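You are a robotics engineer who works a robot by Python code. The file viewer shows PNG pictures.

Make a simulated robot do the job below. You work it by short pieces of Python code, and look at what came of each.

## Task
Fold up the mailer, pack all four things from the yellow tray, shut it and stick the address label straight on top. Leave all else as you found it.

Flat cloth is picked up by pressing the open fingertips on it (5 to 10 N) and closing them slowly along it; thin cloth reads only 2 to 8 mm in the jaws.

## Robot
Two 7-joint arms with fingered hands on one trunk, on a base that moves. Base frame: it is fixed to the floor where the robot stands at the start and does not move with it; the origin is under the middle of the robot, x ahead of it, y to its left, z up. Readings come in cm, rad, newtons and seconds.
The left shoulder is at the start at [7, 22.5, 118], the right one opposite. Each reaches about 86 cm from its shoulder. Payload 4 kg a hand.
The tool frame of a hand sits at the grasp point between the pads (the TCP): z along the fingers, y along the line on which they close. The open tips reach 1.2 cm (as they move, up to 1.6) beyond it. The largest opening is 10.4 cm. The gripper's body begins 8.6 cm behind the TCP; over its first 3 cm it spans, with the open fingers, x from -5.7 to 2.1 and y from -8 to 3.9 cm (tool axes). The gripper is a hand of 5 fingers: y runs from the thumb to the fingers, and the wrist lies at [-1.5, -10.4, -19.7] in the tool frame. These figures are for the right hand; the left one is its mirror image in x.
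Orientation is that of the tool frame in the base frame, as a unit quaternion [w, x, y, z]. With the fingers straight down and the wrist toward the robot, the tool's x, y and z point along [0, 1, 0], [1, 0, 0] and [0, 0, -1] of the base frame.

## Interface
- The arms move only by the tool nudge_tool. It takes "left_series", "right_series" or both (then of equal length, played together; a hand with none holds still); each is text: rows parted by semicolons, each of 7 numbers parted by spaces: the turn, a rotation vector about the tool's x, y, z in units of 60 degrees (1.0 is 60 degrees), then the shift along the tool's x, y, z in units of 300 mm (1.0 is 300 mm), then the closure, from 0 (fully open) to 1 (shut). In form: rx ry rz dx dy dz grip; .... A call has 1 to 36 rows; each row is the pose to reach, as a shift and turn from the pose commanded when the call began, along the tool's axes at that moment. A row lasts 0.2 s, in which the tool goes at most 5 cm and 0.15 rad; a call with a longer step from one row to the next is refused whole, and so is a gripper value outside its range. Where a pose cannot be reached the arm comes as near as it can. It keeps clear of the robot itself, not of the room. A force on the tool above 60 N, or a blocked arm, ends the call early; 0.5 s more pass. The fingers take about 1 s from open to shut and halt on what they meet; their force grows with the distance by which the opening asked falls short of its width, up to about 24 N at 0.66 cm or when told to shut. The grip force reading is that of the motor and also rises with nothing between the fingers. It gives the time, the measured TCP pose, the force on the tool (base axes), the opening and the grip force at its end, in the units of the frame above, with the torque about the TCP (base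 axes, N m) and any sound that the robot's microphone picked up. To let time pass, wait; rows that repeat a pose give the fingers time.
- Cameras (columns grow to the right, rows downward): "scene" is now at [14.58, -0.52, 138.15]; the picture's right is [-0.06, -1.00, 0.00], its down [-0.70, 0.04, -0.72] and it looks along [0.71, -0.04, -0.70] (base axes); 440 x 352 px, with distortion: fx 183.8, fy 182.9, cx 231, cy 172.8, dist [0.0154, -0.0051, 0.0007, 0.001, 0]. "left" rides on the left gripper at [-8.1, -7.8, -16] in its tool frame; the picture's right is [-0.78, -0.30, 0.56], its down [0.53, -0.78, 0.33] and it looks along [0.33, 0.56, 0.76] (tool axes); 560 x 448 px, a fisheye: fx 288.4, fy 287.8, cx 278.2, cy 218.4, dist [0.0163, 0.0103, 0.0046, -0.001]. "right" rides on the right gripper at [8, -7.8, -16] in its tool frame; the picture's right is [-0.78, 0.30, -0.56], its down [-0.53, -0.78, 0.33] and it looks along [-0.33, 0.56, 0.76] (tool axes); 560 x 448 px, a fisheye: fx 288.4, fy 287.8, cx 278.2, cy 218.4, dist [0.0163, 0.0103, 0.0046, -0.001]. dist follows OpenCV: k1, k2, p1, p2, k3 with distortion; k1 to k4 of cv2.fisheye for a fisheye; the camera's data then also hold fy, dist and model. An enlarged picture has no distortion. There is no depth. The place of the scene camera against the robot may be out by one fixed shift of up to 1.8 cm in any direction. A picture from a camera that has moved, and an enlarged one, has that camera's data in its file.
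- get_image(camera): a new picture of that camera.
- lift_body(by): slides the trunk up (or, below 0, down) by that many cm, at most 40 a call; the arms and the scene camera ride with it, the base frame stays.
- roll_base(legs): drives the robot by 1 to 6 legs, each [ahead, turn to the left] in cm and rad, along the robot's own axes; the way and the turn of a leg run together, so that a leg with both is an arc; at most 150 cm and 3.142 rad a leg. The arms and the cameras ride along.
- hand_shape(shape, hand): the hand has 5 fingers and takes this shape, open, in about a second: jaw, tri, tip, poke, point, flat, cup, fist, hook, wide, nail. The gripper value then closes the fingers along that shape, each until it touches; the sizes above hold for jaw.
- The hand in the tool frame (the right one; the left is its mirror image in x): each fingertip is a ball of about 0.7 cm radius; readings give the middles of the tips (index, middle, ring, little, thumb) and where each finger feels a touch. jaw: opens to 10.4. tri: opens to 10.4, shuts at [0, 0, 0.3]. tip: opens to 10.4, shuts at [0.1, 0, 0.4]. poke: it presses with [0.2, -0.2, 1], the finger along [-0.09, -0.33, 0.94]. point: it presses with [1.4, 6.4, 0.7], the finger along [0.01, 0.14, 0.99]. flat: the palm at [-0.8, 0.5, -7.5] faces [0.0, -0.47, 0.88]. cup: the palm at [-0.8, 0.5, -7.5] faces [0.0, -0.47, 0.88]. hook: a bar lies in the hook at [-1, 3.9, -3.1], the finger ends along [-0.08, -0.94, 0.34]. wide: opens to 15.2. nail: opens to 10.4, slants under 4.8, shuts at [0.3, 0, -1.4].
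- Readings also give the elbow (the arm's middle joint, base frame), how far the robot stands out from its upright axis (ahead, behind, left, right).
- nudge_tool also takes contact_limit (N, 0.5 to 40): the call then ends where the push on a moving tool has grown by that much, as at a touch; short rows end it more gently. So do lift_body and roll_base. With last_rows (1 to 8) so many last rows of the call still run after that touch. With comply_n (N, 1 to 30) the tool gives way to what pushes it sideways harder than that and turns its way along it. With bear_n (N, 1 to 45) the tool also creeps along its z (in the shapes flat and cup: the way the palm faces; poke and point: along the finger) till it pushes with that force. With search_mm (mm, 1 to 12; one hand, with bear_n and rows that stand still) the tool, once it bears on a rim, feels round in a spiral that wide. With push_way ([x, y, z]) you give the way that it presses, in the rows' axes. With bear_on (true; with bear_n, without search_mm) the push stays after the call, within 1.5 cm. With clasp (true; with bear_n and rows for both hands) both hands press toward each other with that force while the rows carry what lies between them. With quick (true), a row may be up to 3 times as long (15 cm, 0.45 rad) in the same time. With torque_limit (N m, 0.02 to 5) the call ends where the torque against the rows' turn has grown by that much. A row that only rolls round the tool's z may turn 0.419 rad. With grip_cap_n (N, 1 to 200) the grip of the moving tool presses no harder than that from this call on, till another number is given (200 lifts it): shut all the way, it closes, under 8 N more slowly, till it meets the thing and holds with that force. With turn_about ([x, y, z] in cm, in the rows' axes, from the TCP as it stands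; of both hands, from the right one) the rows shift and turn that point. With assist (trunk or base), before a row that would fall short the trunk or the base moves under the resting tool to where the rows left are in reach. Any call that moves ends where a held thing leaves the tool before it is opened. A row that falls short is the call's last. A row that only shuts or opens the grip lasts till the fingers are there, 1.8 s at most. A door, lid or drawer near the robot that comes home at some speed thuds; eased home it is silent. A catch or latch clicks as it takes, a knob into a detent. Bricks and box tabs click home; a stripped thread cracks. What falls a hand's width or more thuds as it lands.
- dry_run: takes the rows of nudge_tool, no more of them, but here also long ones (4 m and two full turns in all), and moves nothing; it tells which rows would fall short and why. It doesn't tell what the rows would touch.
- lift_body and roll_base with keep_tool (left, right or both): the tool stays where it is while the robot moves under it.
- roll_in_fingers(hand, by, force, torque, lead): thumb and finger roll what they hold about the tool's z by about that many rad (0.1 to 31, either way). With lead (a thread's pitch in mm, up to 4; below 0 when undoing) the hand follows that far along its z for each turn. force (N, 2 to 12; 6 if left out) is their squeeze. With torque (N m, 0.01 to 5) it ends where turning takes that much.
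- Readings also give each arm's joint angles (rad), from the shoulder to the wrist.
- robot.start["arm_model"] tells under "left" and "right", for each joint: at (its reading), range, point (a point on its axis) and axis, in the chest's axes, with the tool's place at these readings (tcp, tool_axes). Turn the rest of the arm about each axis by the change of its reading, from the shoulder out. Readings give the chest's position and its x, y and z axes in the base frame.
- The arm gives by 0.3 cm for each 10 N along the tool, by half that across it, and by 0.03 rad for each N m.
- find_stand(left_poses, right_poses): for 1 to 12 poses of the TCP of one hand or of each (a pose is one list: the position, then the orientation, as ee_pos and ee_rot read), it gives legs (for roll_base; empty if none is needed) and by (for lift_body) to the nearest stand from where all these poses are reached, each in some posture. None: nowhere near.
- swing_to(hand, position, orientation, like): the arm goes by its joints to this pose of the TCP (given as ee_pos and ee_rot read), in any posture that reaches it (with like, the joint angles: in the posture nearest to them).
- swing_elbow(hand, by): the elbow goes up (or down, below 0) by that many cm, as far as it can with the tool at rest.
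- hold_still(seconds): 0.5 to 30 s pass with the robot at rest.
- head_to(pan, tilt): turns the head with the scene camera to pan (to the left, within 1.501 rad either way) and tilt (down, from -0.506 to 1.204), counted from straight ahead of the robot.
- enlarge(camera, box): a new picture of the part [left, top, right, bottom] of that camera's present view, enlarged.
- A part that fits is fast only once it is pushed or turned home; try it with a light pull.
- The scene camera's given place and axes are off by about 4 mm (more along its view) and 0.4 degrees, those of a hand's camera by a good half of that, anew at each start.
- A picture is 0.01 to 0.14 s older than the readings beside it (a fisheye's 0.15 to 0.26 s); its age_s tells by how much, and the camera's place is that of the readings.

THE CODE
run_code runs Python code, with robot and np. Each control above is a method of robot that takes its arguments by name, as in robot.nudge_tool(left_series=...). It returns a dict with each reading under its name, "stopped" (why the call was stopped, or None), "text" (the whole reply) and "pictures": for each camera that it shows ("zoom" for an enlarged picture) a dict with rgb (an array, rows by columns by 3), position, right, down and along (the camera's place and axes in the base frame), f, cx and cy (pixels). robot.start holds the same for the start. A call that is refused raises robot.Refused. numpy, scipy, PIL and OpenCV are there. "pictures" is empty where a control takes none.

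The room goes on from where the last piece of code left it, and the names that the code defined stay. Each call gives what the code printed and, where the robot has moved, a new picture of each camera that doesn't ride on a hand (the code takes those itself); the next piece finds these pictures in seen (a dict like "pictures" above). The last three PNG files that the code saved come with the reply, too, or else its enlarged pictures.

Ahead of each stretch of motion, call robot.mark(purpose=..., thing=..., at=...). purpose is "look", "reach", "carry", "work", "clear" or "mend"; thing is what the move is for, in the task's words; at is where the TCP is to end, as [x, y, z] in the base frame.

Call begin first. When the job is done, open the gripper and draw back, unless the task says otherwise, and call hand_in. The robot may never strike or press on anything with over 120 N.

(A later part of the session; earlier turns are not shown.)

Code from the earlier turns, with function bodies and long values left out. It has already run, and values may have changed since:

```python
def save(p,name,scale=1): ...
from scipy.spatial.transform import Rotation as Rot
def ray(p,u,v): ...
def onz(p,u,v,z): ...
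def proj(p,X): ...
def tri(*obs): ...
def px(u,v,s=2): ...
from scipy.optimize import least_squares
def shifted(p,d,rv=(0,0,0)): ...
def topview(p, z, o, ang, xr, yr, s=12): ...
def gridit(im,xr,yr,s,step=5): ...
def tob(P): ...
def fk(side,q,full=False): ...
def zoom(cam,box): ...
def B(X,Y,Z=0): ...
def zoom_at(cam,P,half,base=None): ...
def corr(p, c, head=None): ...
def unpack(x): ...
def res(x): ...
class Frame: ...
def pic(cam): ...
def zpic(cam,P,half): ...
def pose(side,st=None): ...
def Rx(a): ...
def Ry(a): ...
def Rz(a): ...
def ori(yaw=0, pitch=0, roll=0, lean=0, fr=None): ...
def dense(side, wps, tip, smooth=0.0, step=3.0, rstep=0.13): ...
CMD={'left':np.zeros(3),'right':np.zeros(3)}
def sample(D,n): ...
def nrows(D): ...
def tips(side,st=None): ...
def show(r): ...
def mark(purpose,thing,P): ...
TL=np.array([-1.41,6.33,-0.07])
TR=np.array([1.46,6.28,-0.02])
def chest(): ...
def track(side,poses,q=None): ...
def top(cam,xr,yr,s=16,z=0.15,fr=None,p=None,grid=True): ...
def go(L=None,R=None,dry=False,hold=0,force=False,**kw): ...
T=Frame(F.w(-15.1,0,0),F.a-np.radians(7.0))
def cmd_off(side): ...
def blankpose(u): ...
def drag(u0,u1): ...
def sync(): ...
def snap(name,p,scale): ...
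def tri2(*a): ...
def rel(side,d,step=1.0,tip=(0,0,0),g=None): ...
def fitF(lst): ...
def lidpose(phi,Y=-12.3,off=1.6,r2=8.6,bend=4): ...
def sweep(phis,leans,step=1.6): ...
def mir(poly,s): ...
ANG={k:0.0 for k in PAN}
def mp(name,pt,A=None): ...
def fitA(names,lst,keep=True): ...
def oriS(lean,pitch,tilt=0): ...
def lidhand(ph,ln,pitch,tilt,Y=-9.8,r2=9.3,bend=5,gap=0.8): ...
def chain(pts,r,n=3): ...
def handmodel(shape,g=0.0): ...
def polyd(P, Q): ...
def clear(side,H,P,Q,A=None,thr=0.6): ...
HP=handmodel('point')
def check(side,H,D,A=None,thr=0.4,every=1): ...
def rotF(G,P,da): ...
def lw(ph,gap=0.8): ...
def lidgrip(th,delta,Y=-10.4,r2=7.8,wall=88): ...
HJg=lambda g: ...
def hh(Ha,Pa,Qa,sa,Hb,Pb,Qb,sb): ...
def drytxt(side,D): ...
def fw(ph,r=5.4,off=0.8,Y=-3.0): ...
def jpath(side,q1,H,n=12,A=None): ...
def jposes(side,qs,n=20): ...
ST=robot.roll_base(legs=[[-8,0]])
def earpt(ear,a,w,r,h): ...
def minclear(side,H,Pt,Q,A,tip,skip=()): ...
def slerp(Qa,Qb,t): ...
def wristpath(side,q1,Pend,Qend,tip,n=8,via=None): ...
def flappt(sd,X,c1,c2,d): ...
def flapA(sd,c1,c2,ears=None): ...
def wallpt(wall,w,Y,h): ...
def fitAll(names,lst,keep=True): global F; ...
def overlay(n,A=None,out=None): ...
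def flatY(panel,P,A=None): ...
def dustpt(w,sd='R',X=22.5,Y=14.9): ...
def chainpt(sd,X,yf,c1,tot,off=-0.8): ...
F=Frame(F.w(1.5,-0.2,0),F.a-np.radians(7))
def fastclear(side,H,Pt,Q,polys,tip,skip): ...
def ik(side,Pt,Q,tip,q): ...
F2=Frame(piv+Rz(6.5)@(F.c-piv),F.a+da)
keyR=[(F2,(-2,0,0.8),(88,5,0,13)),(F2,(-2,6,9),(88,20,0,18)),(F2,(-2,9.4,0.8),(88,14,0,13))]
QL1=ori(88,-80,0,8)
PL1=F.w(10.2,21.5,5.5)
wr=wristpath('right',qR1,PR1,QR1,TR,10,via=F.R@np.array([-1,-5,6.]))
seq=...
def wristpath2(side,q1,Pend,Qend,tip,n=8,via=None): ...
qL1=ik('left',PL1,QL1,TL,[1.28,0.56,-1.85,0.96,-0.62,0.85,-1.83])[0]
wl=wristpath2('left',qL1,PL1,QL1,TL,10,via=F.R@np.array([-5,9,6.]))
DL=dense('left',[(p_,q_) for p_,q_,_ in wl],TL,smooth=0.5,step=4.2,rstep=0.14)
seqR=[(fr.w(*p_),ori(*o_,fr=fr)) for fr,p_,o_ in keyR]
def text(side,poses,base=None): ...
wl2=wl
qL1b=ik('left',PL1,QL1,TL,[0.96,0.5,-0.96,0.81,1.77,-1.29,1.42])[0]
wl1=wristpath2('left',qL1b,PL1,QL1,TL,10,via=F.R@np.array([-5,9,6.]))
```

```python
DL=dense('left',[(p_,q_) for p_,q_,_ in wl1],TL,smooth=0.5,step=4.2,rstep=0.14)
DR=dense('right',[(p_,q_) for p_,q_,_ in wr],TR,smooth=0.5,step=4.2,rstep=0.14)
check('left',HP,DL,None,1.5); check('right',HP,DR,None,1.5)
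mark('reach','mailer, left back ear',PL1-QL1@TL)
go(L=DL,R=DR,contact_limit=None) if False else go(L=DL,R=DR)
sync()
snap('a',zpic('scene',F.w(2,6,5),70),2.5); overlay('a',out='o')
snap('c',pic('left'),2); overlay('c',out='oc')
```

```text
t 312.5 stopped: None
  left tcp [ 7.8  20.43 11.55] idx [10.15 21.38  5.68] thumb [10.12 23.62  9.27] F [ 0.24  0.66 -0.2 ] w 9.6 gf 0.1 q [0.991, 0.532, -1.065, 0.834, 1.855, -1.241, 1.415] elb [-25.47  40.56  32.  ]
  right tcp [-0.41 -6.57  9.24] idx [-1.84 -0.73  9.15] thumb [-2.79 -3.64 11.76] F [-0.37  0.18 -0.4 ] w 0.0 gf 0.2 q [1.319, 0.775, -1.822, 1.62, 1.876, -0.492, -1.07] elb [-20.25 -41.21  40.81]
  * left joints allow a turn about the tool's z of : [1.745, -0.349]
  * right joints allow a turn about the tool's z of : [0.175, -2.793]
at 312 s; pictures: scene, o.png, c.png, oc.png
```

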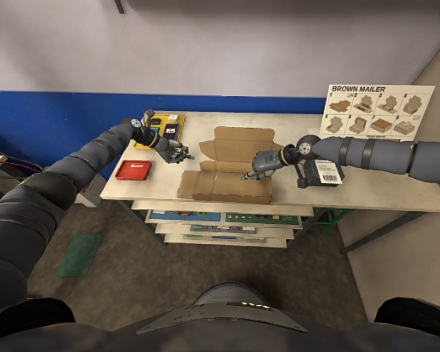

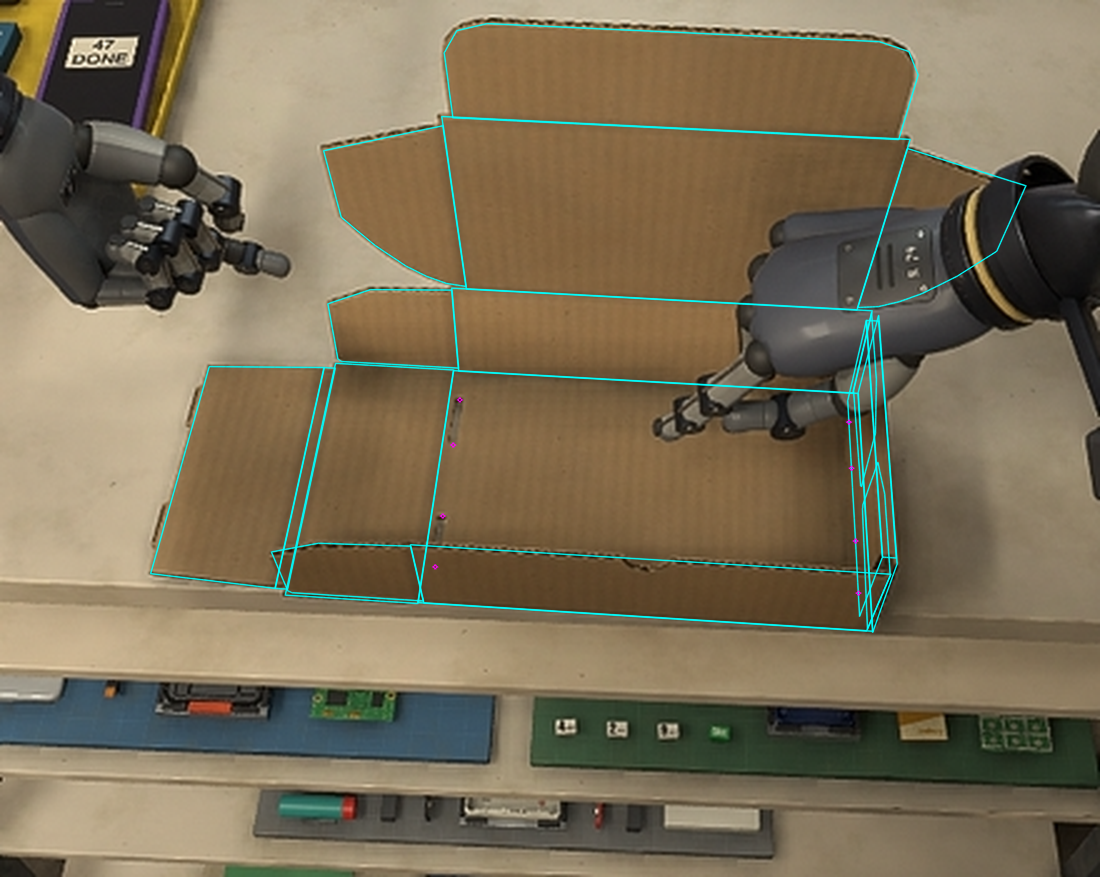

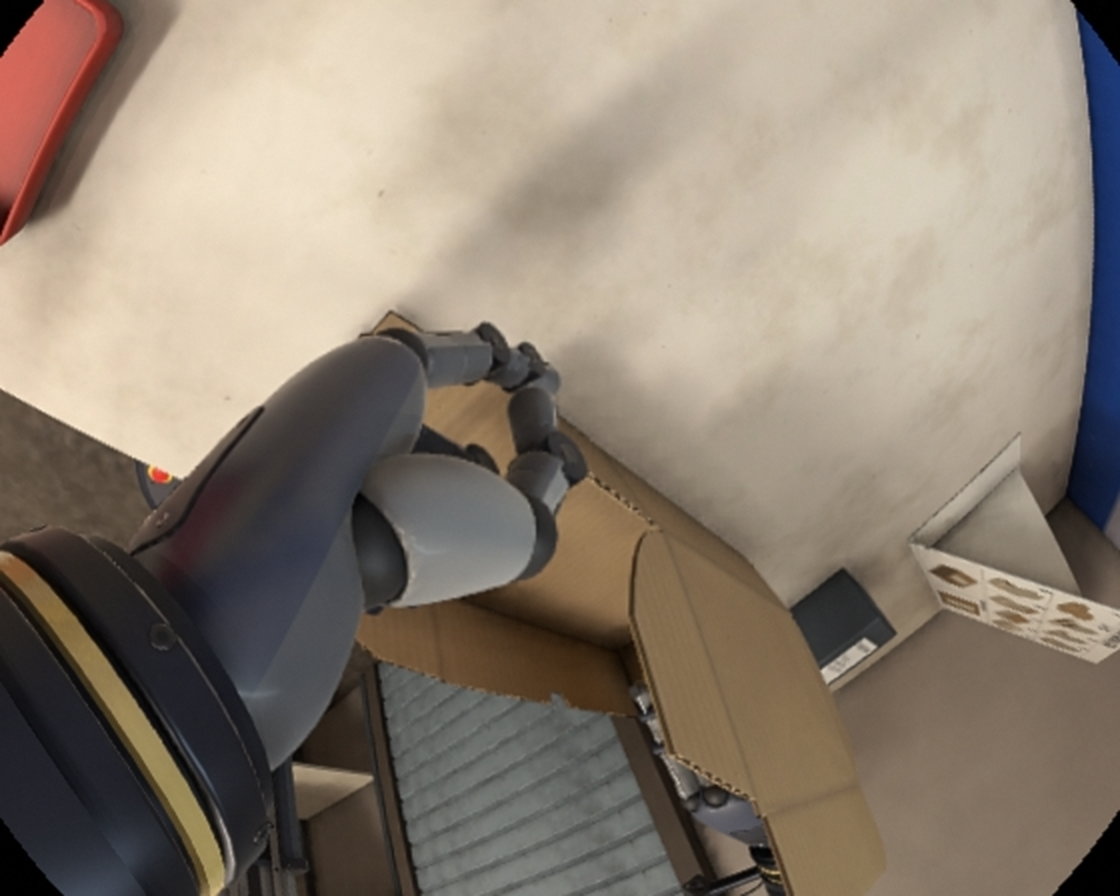

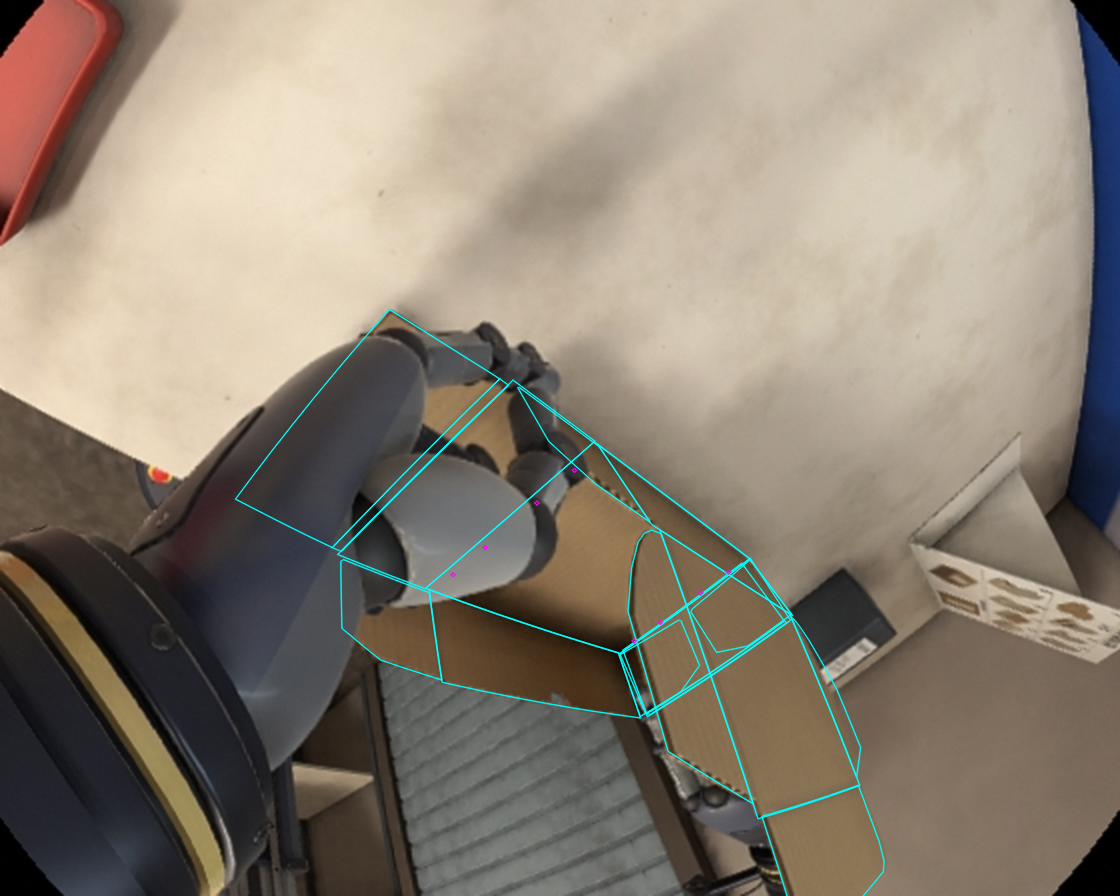

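```python
print(ST['left_fingertips'][0],ST['right_fingertips'][0],TL,TR,CMD)
TL=np.array(ST['left_fingertips'][0]); TR=np.array(ST['right_fingertips'][0])
QR=ori(88,8,0,14,fr=F2)
DL=dense('left',[(F.w(9.7,17.2,4.3),QL1,None,2.2),(F.w(8.6,17.0,4.3),QL1,None,1.0),(F.w(5.75,17.3,4.3),ori(88,-80,0,8,fr=F2),None,0.8)],TL,smooth=0.4)
DR=dense('right',[(F2.w(-1.8,0.0,2.6),QR,None,2)],TR)
Fs=F; F=F2; print(clear('right',HP,F.w(-1.8,0,0.8)-QR@TR,QR,None,2.0)); F=Fs
check('right',HP,DR,None,1.5)
mark('work','mailer, turn its left flap over the bench edge',F.w(5.75,17.3,4.3)-QL1@TL)
go(L=DL,R=DR,contact_limit=8)
snap('a',zpic('scene',F.w(2,6,5),70),2.5); Fs=F; F=F2; overlay('a',out='o'); F=Fs
```

```text
[-1.43, 6.23, 0.08] [1.31, 5.87, 0.27] [-1.41  6.33 -0.07] [ 1.46  6.28 -0.02] {'left': array([0., 0., 0.]), 'right': array([-0.04, -0.2 ,  0.  ])}
[('idx', 'floor', 0.2), ('idx', 'table', 0.4), ('thumb', 'floor', 1.1), ('thumb', 'earFR', 1.1), ('thumb', 'outR', 1.3), ('thumb', 'stripR', 0.7), ('thumb', 'inR', 0.7), ('thumb', 'table', 1.3)]
 row 3 [('thumb', 'stripR', 1.3), ('thumb', 'inR', 1.3)]
 row 4 [('thumb', 'earFR', 1.3), ('thumb', 'outR', 1.5), ('thumb', 'stripR', 0.8), ('thumb', 'inR', 0.8)]
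t 316.6 stopped: None
  left tcp [ 3.7  15.99 10.25] idx [ 5.8  17.33  4.33] thumb [ 5.6  19.45  7.98] F [ 0.29 -0.57  0.4 ] w 9.6 gf 0.1 q [0.874, 0.67, -1.127, 1.25, 1.773, -0.986, 1.752] elb [-29.44  44.09  30.28]
  right tcp [-0.51 -6.37  2.37] idx [-2.35 -0.65  2.66] thumb [-3.12 -3.8   5.05] F [0.44 0.62 0.3 ] w 0.0 gf 0.1 q [1.063, 0.716, -1.648, 1.419, 2.07, -0.529, -1.494] elb [-22.05 -39.78  34.38]
  * left joints allow a turn about the tool's z of : [2.269, -0.873]
  * right joints allow a turn about the tool's z of : [0.349, -2.618]
at 317 s; pictures: scene, a.png, o.png
```

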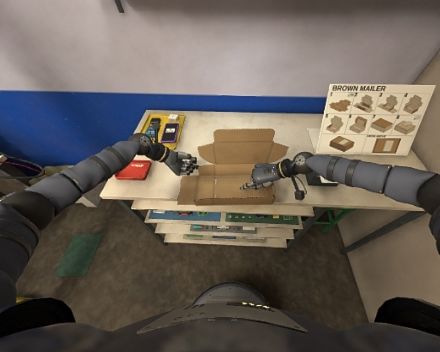

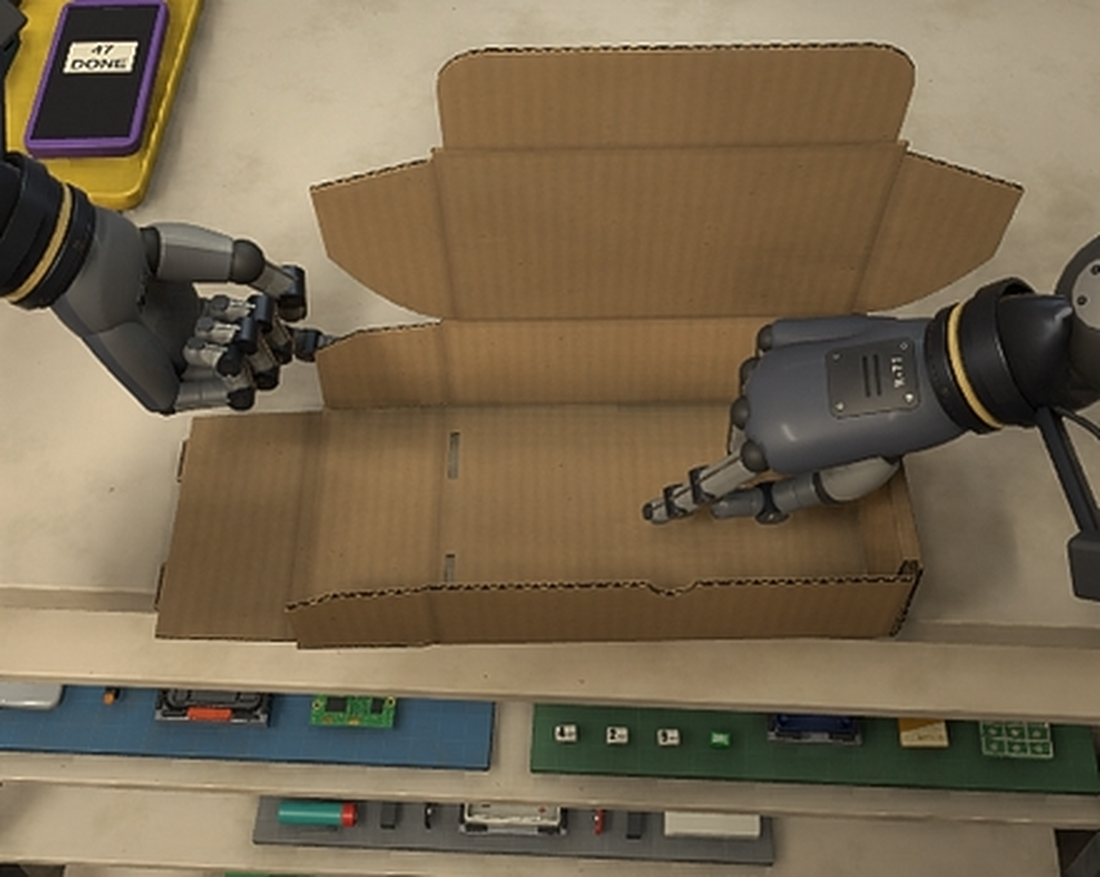

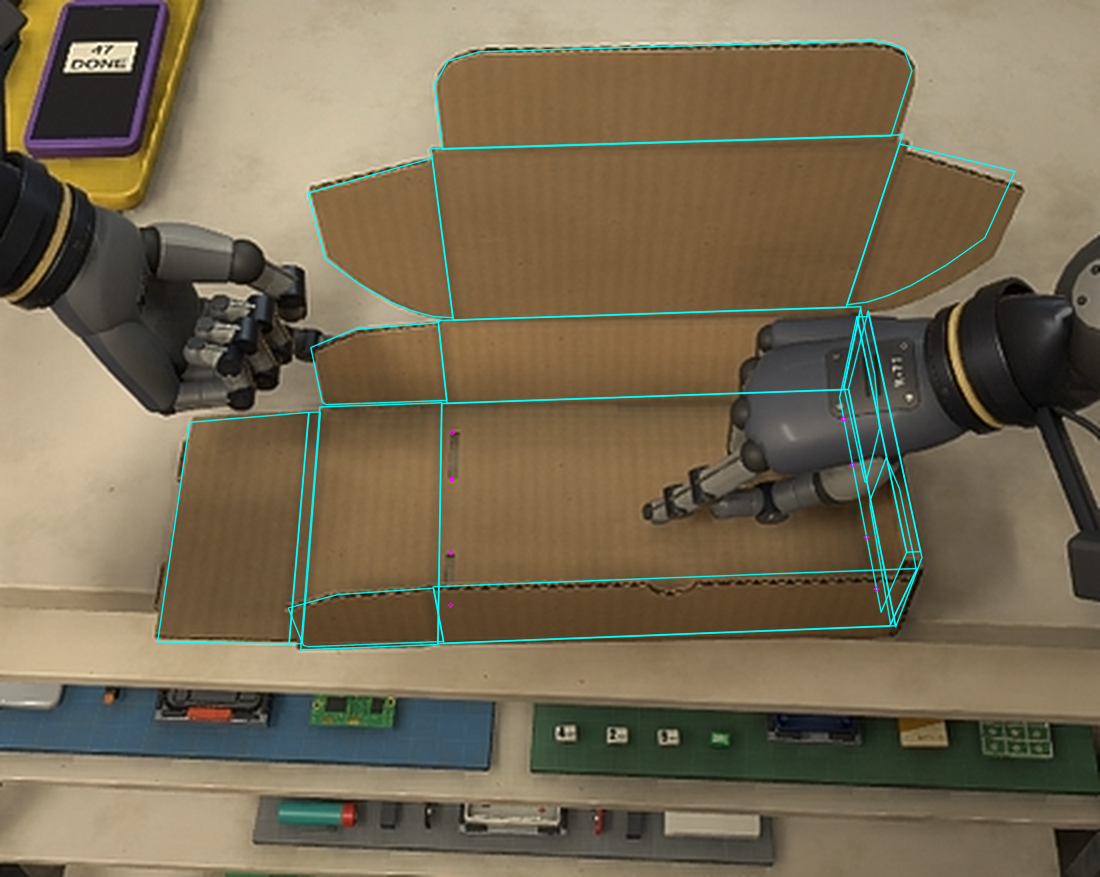

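```python
F=F2
fitAll(['front','back','lid'],[('a',156,637,'inL',(-6.8,25.6)),('a',193,417,'inL',(6.8,25.6)),('a',896,635,'floor',(-7.5,-11.55)),
 ('a',286,607,'earFL',(-12.5,18.2)),('a',299,647,'earFL',(-7.85,18.1)),('a',917,577,'front',(-14.25,-11.25)),
 ('a',432,149,'lid',(28.75,10.45)),('a',908,141,'lid',(28.75,-10.45)),('a',310,188,'dustL',(25.8,16.3)),('a',1023,188,'dustR',(25.8,-16.3)),
 ('a',454,432,'floor',(5.4,10.93)),('a',453,478,'floor',(2.3,10.93)),('a',450,555,'floor',(-2.3,10.93))])
print('flap corner T',T.b(F.w(-6.8,25.6,0)),T.b(F.w(-5.4,24.8,0)))
sync(); print(CMD, ST['right_fingertips'][0], tips('left')[0],tips('right')[0])
TR=np.array(ST['right_fingertips'][0])
QR=ori(88,6,0,14)
print(clear('right',HP,F.w(-1.3,1.5,0.8)-QR@TR,QR,None,2.0))
DR=dense('right',[(F.w(-1.3,1.5,1.7),QR,None,1.2),(F.w(-1.3,1.5,0.0),QR,None,0.4)],TR,smooth=0.3)
mark('reach','mailer, hold its floor',F.w(-1.3,1.5,0.8)-QR@TR)
go(R=DR,contact_limit=6)
```

```text
shift [-0.32 -0.01 -1.34] T [ 5.79 -6.03  0.  ] 3.38 {'front': 85.6, 'back': 92.7, 'lid': 2.9} res [-1. -0.  0.  1. -2.  1. -1. -2.  3. -3. -2.  2.  2. -1.  0.  1.  1.  5. -0. -5.  1.  2. -0.  3.  0. -1.]
flap corner T [-2.51 19.12  0.  ] [-1.06 18.4   0.  ]
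{'left': array([0., 0., 0.]), 'right': array([0., 0., 0.])} [1.31, 5.87, 0.27] [ 8.35 17.08  4.33] [-1.39 -0.09  2.66]
[('idx', 'floor', 0.1), ('idx', 'table', 0.4), ('thumb', 'floor', 1.2), ('thumb', 'table', 1.5)]
t 318.9 stopped: stopped in row 7 (right hand): the force on the tool changed by as much as was asked; the commanded pose now lies on the row's line, as far along as the tool got
  left tcp [ 6.09 15.89 10.12] idx [ 8.3  17.03  4.2 ] thumb [ 8.3  19.15  7.85] F [-0.6   0.08  0.8 ] w 9.6 gf 0.0 q [0.874, 0.67, -1.127, 1.253, 1.773, -0.984, 1.752] elb [-24.25  47.3   30.77]
  right tcp [-0.22 -4.37  0.64] idx [-1.55  2.06  1.1 ] thumb [-2.51 -1.42  3.23] F [-0.43  0.65  0.6 ] w 9.6 gf 0.0 q [1.07, 0.661, -1.7, 1.401, 1.984, -0.466, -1.386] elb [-23.13 -35.73  33.92]
  * right joints allow a turn about the tool's z of : [0.175, -2.618]
  * stopped in row 7 (right hand) : the force on the tool changed by as much as was asked; the commanded pose now lies on the row's line, as far along as the tool got
at 319 s; pictures: scene
```

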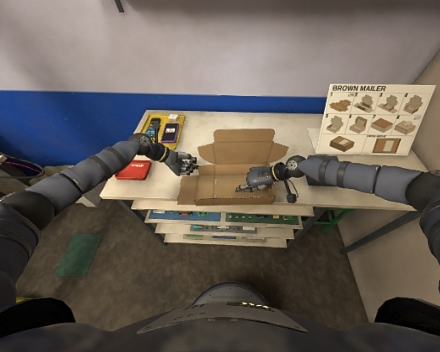

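```python
sync(); print(CMD, ST['right_fingertips'][0])
TR=np.array([1.46,6.28,-0.02])
mark('work','mailer, hold its floor',F.w(-1.4,2,0.8)-QR@TR)
go(R=rel('right',(0,0,-1.1),0.3),contact_limit=6); sync(); print(CMD, ST['right_fingertips'][0])
```

```text
{'left': array([0., 0., 0.]), 'right': array([0., 0., 0.])} [1.39, 6.43, -0.06]
t 320.2 stopped: stopped in row 4 (right hand): the force on the tool changed by as much as was asked; the commanded pose now lies on the row's line, as far along as the tool got
  left tcp [ 6.07 15.89 10.14] idx [ 8.29 17.03  4.22] thumb [ 8.29 19.15  7.87] F [-0.85 -0.05 -0.4 ] w 9.6 gf 0.1 q [0.874, 0.67, -1.127, 1.251, 1.773, -0.984, 1.752] elb [-24.25  47.3   30.77]
  right tcp [-0.15 -4.34  0.38] idx [-1.44  1.9   0.84] thumb [-2.43 -1.4   2.98] F [0.35 0.1  3.  ] w 0.0 gf 0.1 q [1.058, 0.663, -1.689, 1.4, 1.986, -0.468, -1.393] elb [-23.12 -35.64  33.88]
  * right_touch : [[1.57, 6.49, 0.49], None, None, None, None]
  * right joints allow a turn about the tool's z of : [0.175, -2.618]
  * stopped in row 4 (right hand) : the force on the tool changed by as much as was asked; the commanded pose now lies on the row's line, as far along as the tool got
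{'left': array([0., 0., 0.]), 'right': array([0., 0., 0.])} [1.37, 6.25, -0.06]
at 320 s; pictures: scene
```

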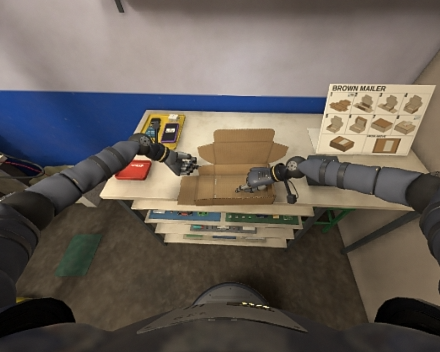

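```python
go(R=rel('right',(0,0,-0.3),0.3)); sync()
wp=[]
for a in range(10,165,14):
    P_,A=earpt('earBL',a,np.interp(a,[0,90,160],[89,88,86]),np.interp(a,[0,60,160],[5.8,5.4,5.0]),4.1)
    Q_=ori(np.interp(a,[0,160],[88,92]),-78,0,np.interp(a,[0,90,160],[8,9,12]))
    A['lid']=10; c_=[x for x in clear('left',HP,F.w(P_)-Q_@TL,Q_,A,1.2) if (x[0],x[1])!=('idx','earBL')]
    print(a,P_.round(1),c_,hh(HP,F.w(P_)-Q_@TL,Q_,'left',HP,*pose('right'),'right'))
    wp.append((F.w(P_),Q_,None,1.0))
DL=dense('left',wp,TL)
mark('work','mailer, fold the left back ear',wp[-1][0]-wp[-1][1]@TL)
go(L=DL,contact_limit=6)
snap('a',zpic('scene',F.w(2,6,5),70),2.5)
```

```text
t 320.6 stopped: None
  left tcp [ 6.04 15.88 10.17] idx [ 8.26 17.01  4.25] thumb [ 8.25 19.14  7.89] F [-0.12  0.98  0.7 ] w 9.6 gf 0.0 q [0.874, 0.67, -1.127, 1.251, 1.773, -0.984, 1.752] elb [-24.25  47.3   30.77]
  right tcp [-0.14 -4.33  0.36] idx [-1.44  1.92  0.83] thumb [-2.42 -1.39  2.96] F [-0.02 -0.41  5.1 ] w 9.6 gf 0.1 q [1.054, 0.663, -1.686, 1.398, 1.986, -0.468, -1.396] elb [-23.22 -35.96  33.53]
  * right_touch : [[1.65, 6.69, 0.51], None, None, None, None]
  * right joints allow a turn about the tool's z of : [0.175, -2.618]
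10 [ 7.4 17.   4.2] [] (16.5, 'idx', 'idx')
24 [ 6.1 16.7  4.3] [] (15.6, 'idx', 'idx')
38 [ 4.9 16.1  4.3] [] (14.6, 'idx', 'idx')
52 [ 3.8 15.3  4.3] [] (13.4, 'idx', 'idx')
66 [ 3.1 14.2  4.4] [] (12.1, 'idx', 'idx')
80 [ 2.5 13.   4.4] [] (10.9, 'idx', 'idx')
94 [ 2.3 11.7  4.4] [] (9.7, 'idx', 'idx')
108 [ 2.5 10.4  4.5] [] (8.6, 'idx', 'idx')
122 [2.9 9.2 4.5] [] (7.8, 'idx', 'idx')
136 [3.6 8.2 4.5] [] (7.3, 'idx', 'idx')
150 [4.5 7.3 4.4] [] (7.3, 'idx', 'idx')
164 [5.6 6.7 4.4] [] (7.7, 'idx', 'idx')
t 327.4 stopped: None
  left tcp [ 2.9   5.37 10.14] idx [5.39 6.69 4.45] thumb [5.12 8.78 8.1 ] F [0.17 0.57 0.  ] w 9.6 gf 0.0 q [0.862, 0.574, -1.236, 1.473, 1.428, -0.791, 2.175] elb [-23.33  44.25  29.03]
  right tcp [-0.14 -4.32  0.34] idx [-1.44  1.93  0.83] thumb [-2.41 -1.38  2.96] F [-0.23 -0.77  5.7 ] w 0.01 gf 0.1 q [1.047, 0.66, -1.679, 1.389, 1.993, -0.471, -1.408] elb [-23.39 -35.79  33.46]
  * left_touch : [[-1.86, 6.77, 0.47], None, None, None, None]
  * right_touch : [[1.61, 6.62, 0.48], None, None, None, None]
  * left joints allow a turn about the tool's z of : [2.793, -1.396]
at 327 s; pictures: scene, a.png
```

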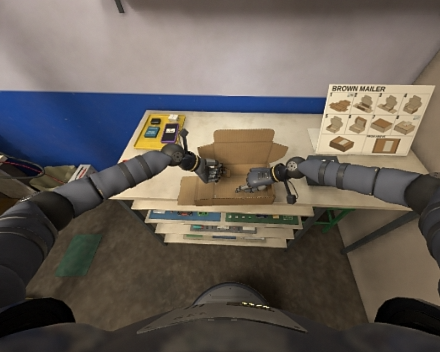

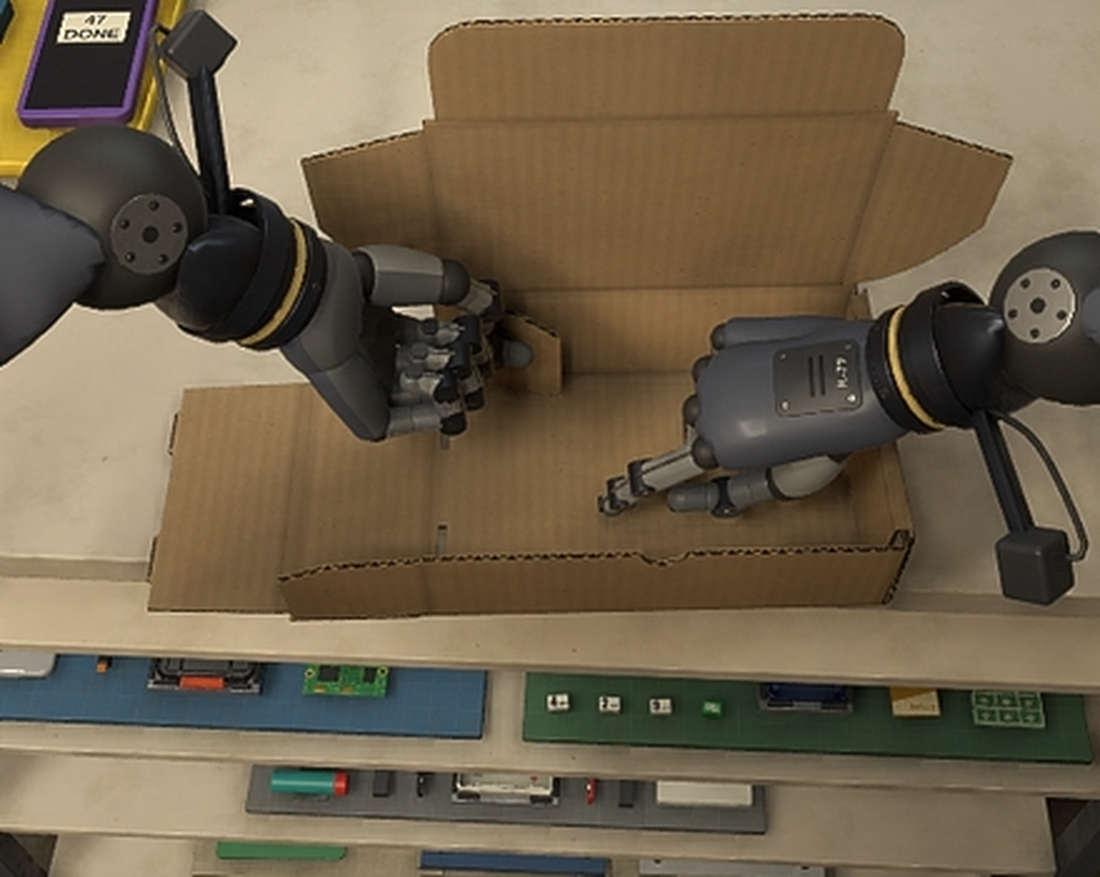

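```python
sync()
ANG['earBL']=80; ANG['back']=86; ANG['lid']=12
Qf=ori(90,-78,0,5)
DL=dense('left',[(F.w(2.9,9.0,4.45),None,None,2.0),(F.w(1.8,14,4.45),None,None,3),(F.w(-3.5,20.2,4.4),Qf,None,4),(F.w(-9.6,20.6,4.2),Qf,None,3.5),(F.w(-9.5,17.2,4.0),Qf,None,2)],TL,smooth=0.5)
check('left',HP,DL,None,0.9)
mark('reach','mailer, left front ear',F.w(-9.5,17.2,4.0)-Qf@TL)
go(L=DL)
snap('a',zpic('scene',F.w(2,6,5),70),2.5); overlay('a',out='o')
```

```text
row 0 [('idx', 'earBL', -0.3)]
 row 1 [('idx', 'earBL', -0.9)]
 row 2 [('idx', 'earBL', -0.6)]
 row 8 [('idx', 'earFL', 0.9)]
 row 9 [('idx', 'earFL', 0.8)]
t 329.8 stopped: None
  left tcp [-11.47  16.     9.95] idx [-9.5  17.27  3.91] thumb [-9.43 19.35  7.62] F [0.79 0.18 0.1 ] w 9.6 gf 0.1 q [0.668, 1.047, -1.236, 1.944, 1.541, -0.731, 2.154] elb [-33.7   55.45  33.23]
  right tcp [-0.36 -4.33  0.42] idx [-1.67  1.91  0.92] thumb [-2.63 -1.41  3.05] F [-0.46 -0.49  7.4 ] w 0.01 gf 0.2 q [1.052, 0.66, -1.681, 1.393, 1.993, -0.475, -1.401] elb [-23.39 -35.79  33.46]
  * right_touch : [[1.69, 6.63, 0.57], None, None, None, None]
  * left joints allow a turn about the tool's z of : [6.283, -2.094]
at 330 s; pictures: scene, a.png, o.png
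```

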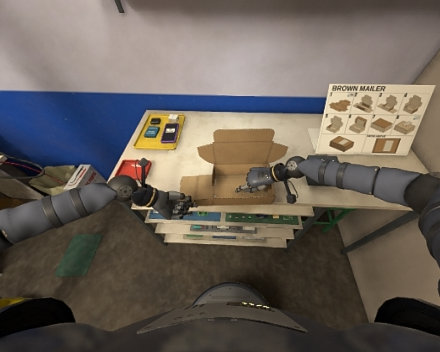

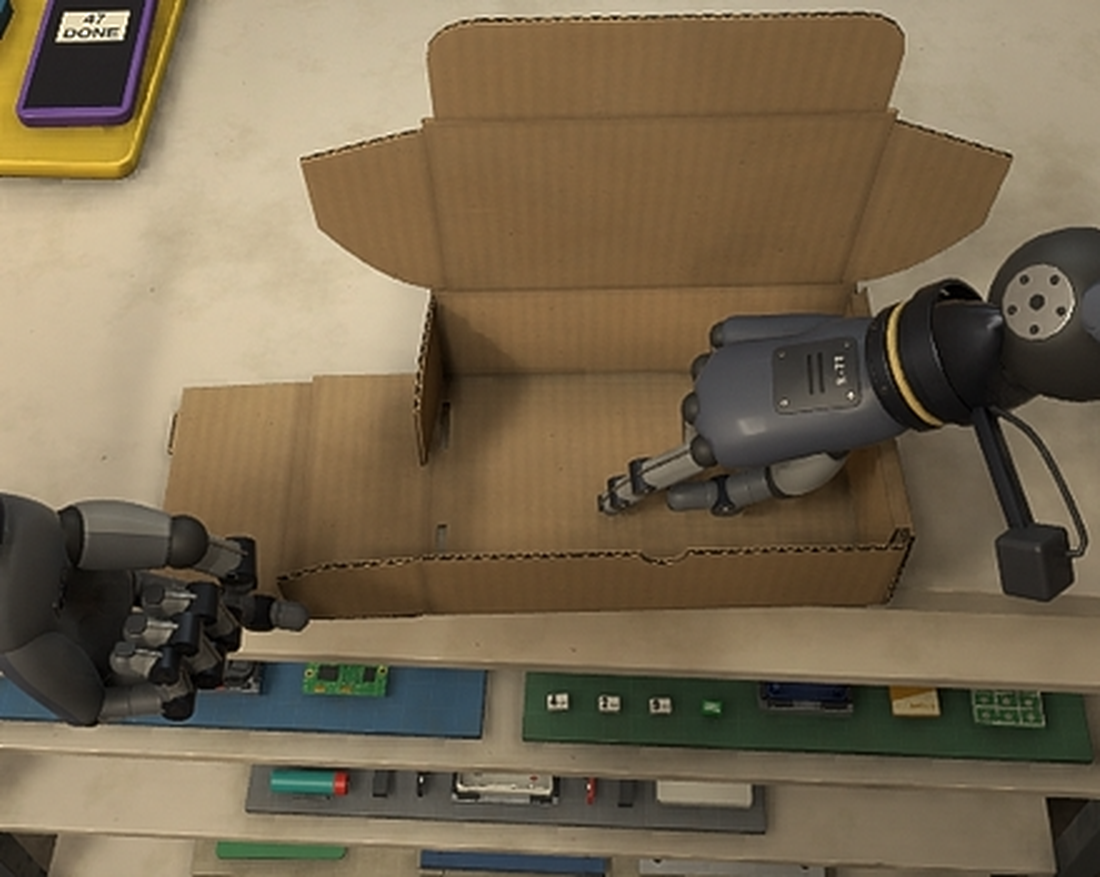

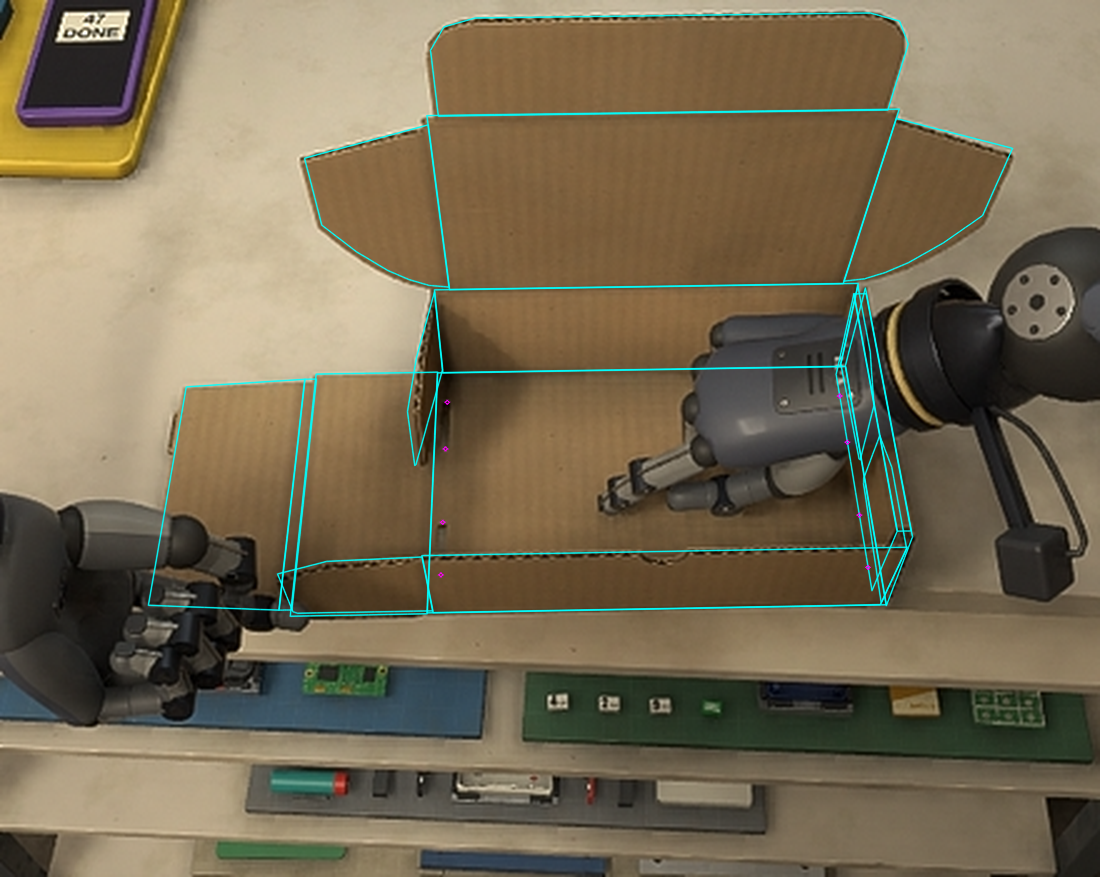

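```python
sync(); ANG['earBL']=84
wp=[]
for a in [0]+list(range(10,165,14)):
    P_,A=earpt('earFL',a,np.interp(a,[0,40,90,160],[85,89,88,85]),np.interp(a,[0,60,160],[5.8,5.3,5.0]),4.2)
    Q_=ori(np.interp(a,[0,160],[90,88]),-78,0,np.interp(a,[0,60,160],[5,0,-14]))
    c_=[x for x in clear('left',HP,F.w(P_)-Q_@TL,Q_,A,1.2) if (x[0],x[1])!=('idx','earFL')]
    print(a,P_.round(1),c_,hh(HP,F.w(P_)-Q_@TL,Q_,'left',HP,*pose('right'),'right'))
    wp.append((F.w(P_),Q_,None,1.0))
DL=dense('left',wp,TL)
mark('work','mailer, fold the left front ear',wp[-1][0]-wp[-1][1]@TL)
go(L=DL,contact_limit=6)
snap('a',zpic('scene',F.w(2,6,5),70),2.5)
```

```text
0 [-8.7 17.   4.2] [] (15.5, 'idx', 'idx')
10 [-7.6 17.   4.3] [] (15.1, 'idx', 'idx')
24 [-6.2 16.7  4.4] [] (14.3, 'idx', 'idx')
38 [-4.9 16.1  4.4] [] (13.4, 'idx', 'idx')
52 [-3.9 15.2  4.4] [] (12.4, 'idx', 'idx')
66 [-3.1 14.2  4.4] [] (11.3, 'idx', 'idx')
80 [-2.6 13.   4.5] [] (10.2, 'idx', 'idx')
94 [-2.4 11.7  4.5] [] (8.9, 'idx', 'idx')
108 [-2.5 10.5  4.6] [] (7.7, 'idx', 'idx')
122 [-3.   9.3  4.6] [] (6.6, 'idx', 'idx')
136 [-3.7  8.2  4.6] [] (5.7, 'idx', 'idx')
150 [-4.6  7.3  4.6] [] (5.1, 'idx', 'idx')
164 [-5.7  6.7  4.5] [] (5.1, 'idx', 'idx')
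t 336.9 stopped: None
  left tcp [-5.51  5.54 10.6 ] idx [-5.53  6.83  4.25] thumb [-4.2   8.84  7.75] F [0.73 1.03 0.1 ] w 0.0 gf 0.0 q [0.888, 0.618, -1.269, 1.548, 1.721, -1.075, 2.302] elb [-23.42  45.52  29.84]
  right tcp [-0.37 -4.37  0.39] idx [-1.61  1.96  0.85] thumb [-2.65 -1.44  3.01] F [-1.31  0.5   7.2 ] w 9.61 gf 0.1 q [1.054, 0.661, -1.684, 1.396, 1.99, -0.471, -1.396] elb [-23.39 -35.79  33.46]
  * left_touch : [[-0.86, 6.76, 0.4], None, None, None, None]
  * right_touch : [[1.77, 6.65, 0.43], None, None, None, None]
  * left joints allow a turn about the tool's z of : [6.283, -1.571]
at 337 s; pictures: scene, a.png
```

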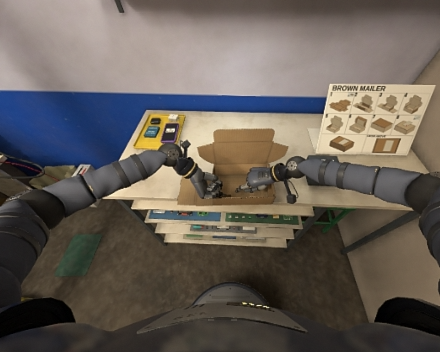

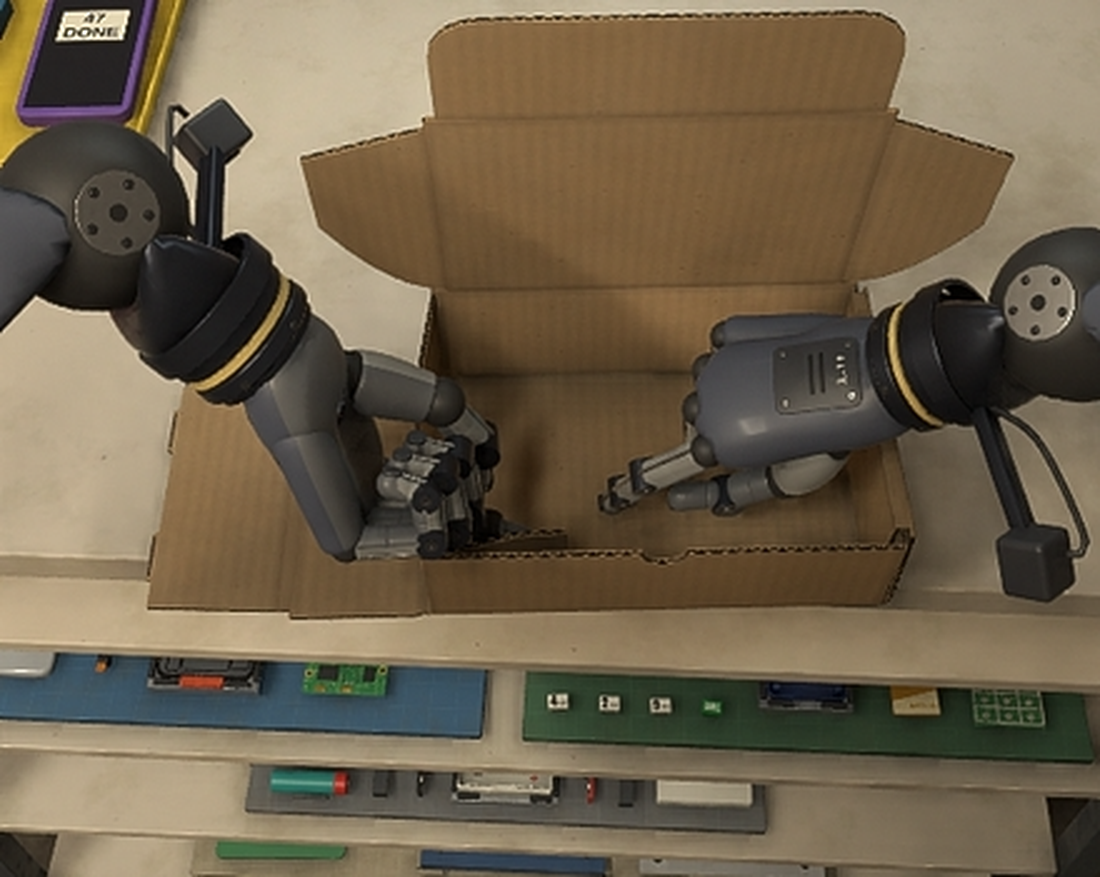

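```python
sync(); ANG['earFL']=82
Qh=ori(88,-85,0,0)
DL=dense('left',[(F.w(-3.0,9.0,4.45),None,None,2.0),(F.w(-2.2,14,4.45),ori(88,-78,0,-8),None,3),(F.w(-7.5,23.5,2.8),ori(88,-83,0,0),None,4),(F.w(-9.2,24.8,0.3),Qh,None,2.5),(F.w(-8.6,24.8,-1.6),Qh,None,2),(F.w(-5.8,24.7,-1.4),Qh,None,1.4)],TL,smooth=0.4)
check('left',HP,DL,None,0.9)
mark('reach','mailer, left side flap',F.w(-5.8,24.7,-1.4)-Qh@TL)
go(L=DL)
snap('a',zpic('scene',F.w(2,8,5),70),2.5); overlay('a',out='o')
```

```text
row 0 [('idx', 'earFL', -0.5)]
 row 1 [('idx', 'earFL', -0.8)]
 row 2 [('idx', 'earFL', -0.7)]
 row 9 [('idx', 'inL', 0.9)]
 row 10 [('idx', 'inL', 0.5)]
 row 11 [('idx', 'inL', 0.5), ('idx', 'table', 0.6)]
t 339.8 stopped: None
  left tcp [-7.4  24.2   4.89] idx [-6.18 24.65 -1.44] thumb [-5.46 27.14  2.  ] F [ 0.48 -0.15  1.  ] w 0.0 gf 0.1 q [0.56, 0.962, -1.07, 1.452, 2.023, -0.979, 1.52] elb [-33.28  54.18  30.66]
  right tcp [-0.34 -4.33  0.43] idx [-1.61  1.91  0.86] thumb [-2.61 -1.39  3.05] F [0.22 1.4  6.2 ] w 9.61 gf 0.1 q [1.052, 0.66, -1.682, 1.395, 1.99, -0.471, -1.398] elb [-23.44 -35.39  33.76]
  * right_touch : [[1.65, 6.51, 0.5], None, None, None, None]
  * left joints allow a turn about the tool's z of : [2.618, -1.396]
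at 340 s; pictures: scene, a.png, o.png
```

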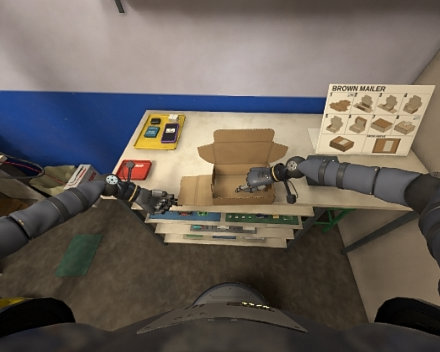

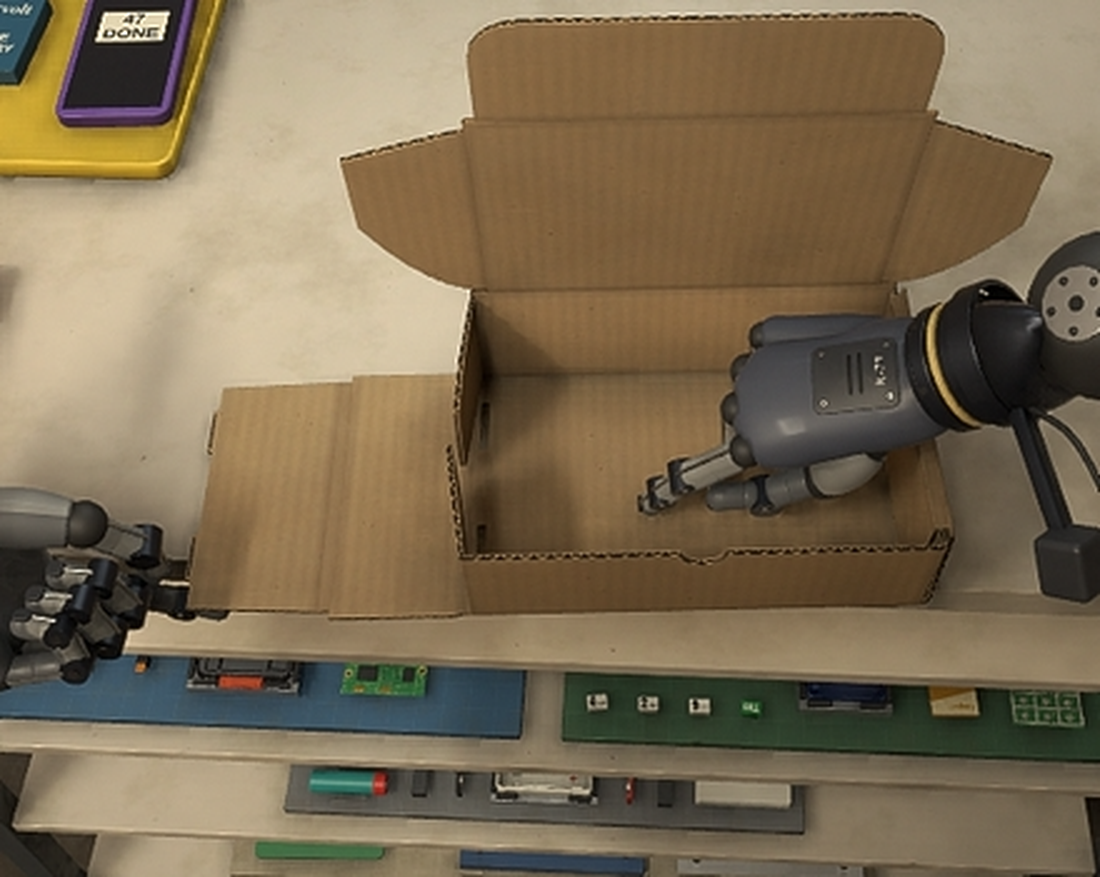

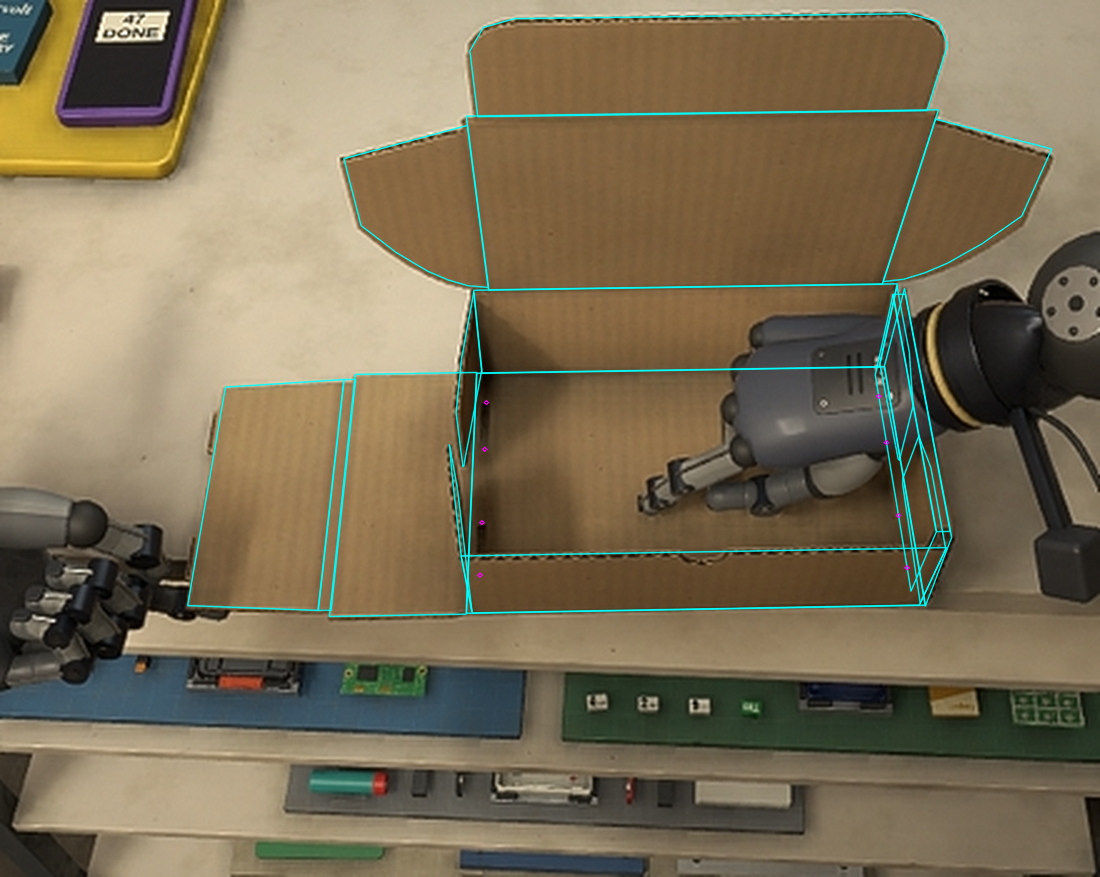

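```python
snap('c',pic('left'),2); overlay('c',out='oc')
snap('b',pic('right'),2); overlay('b',out='ob')
snap('d',zpic('left',F.w(7,14,11),70),2); overlay('d',out='od')
print(ST['left_fingertips'][0])
```

```text
[-1.24, 6.34, 0.04]
at 340 s; pictures: ob.png, d.png, od.png
```

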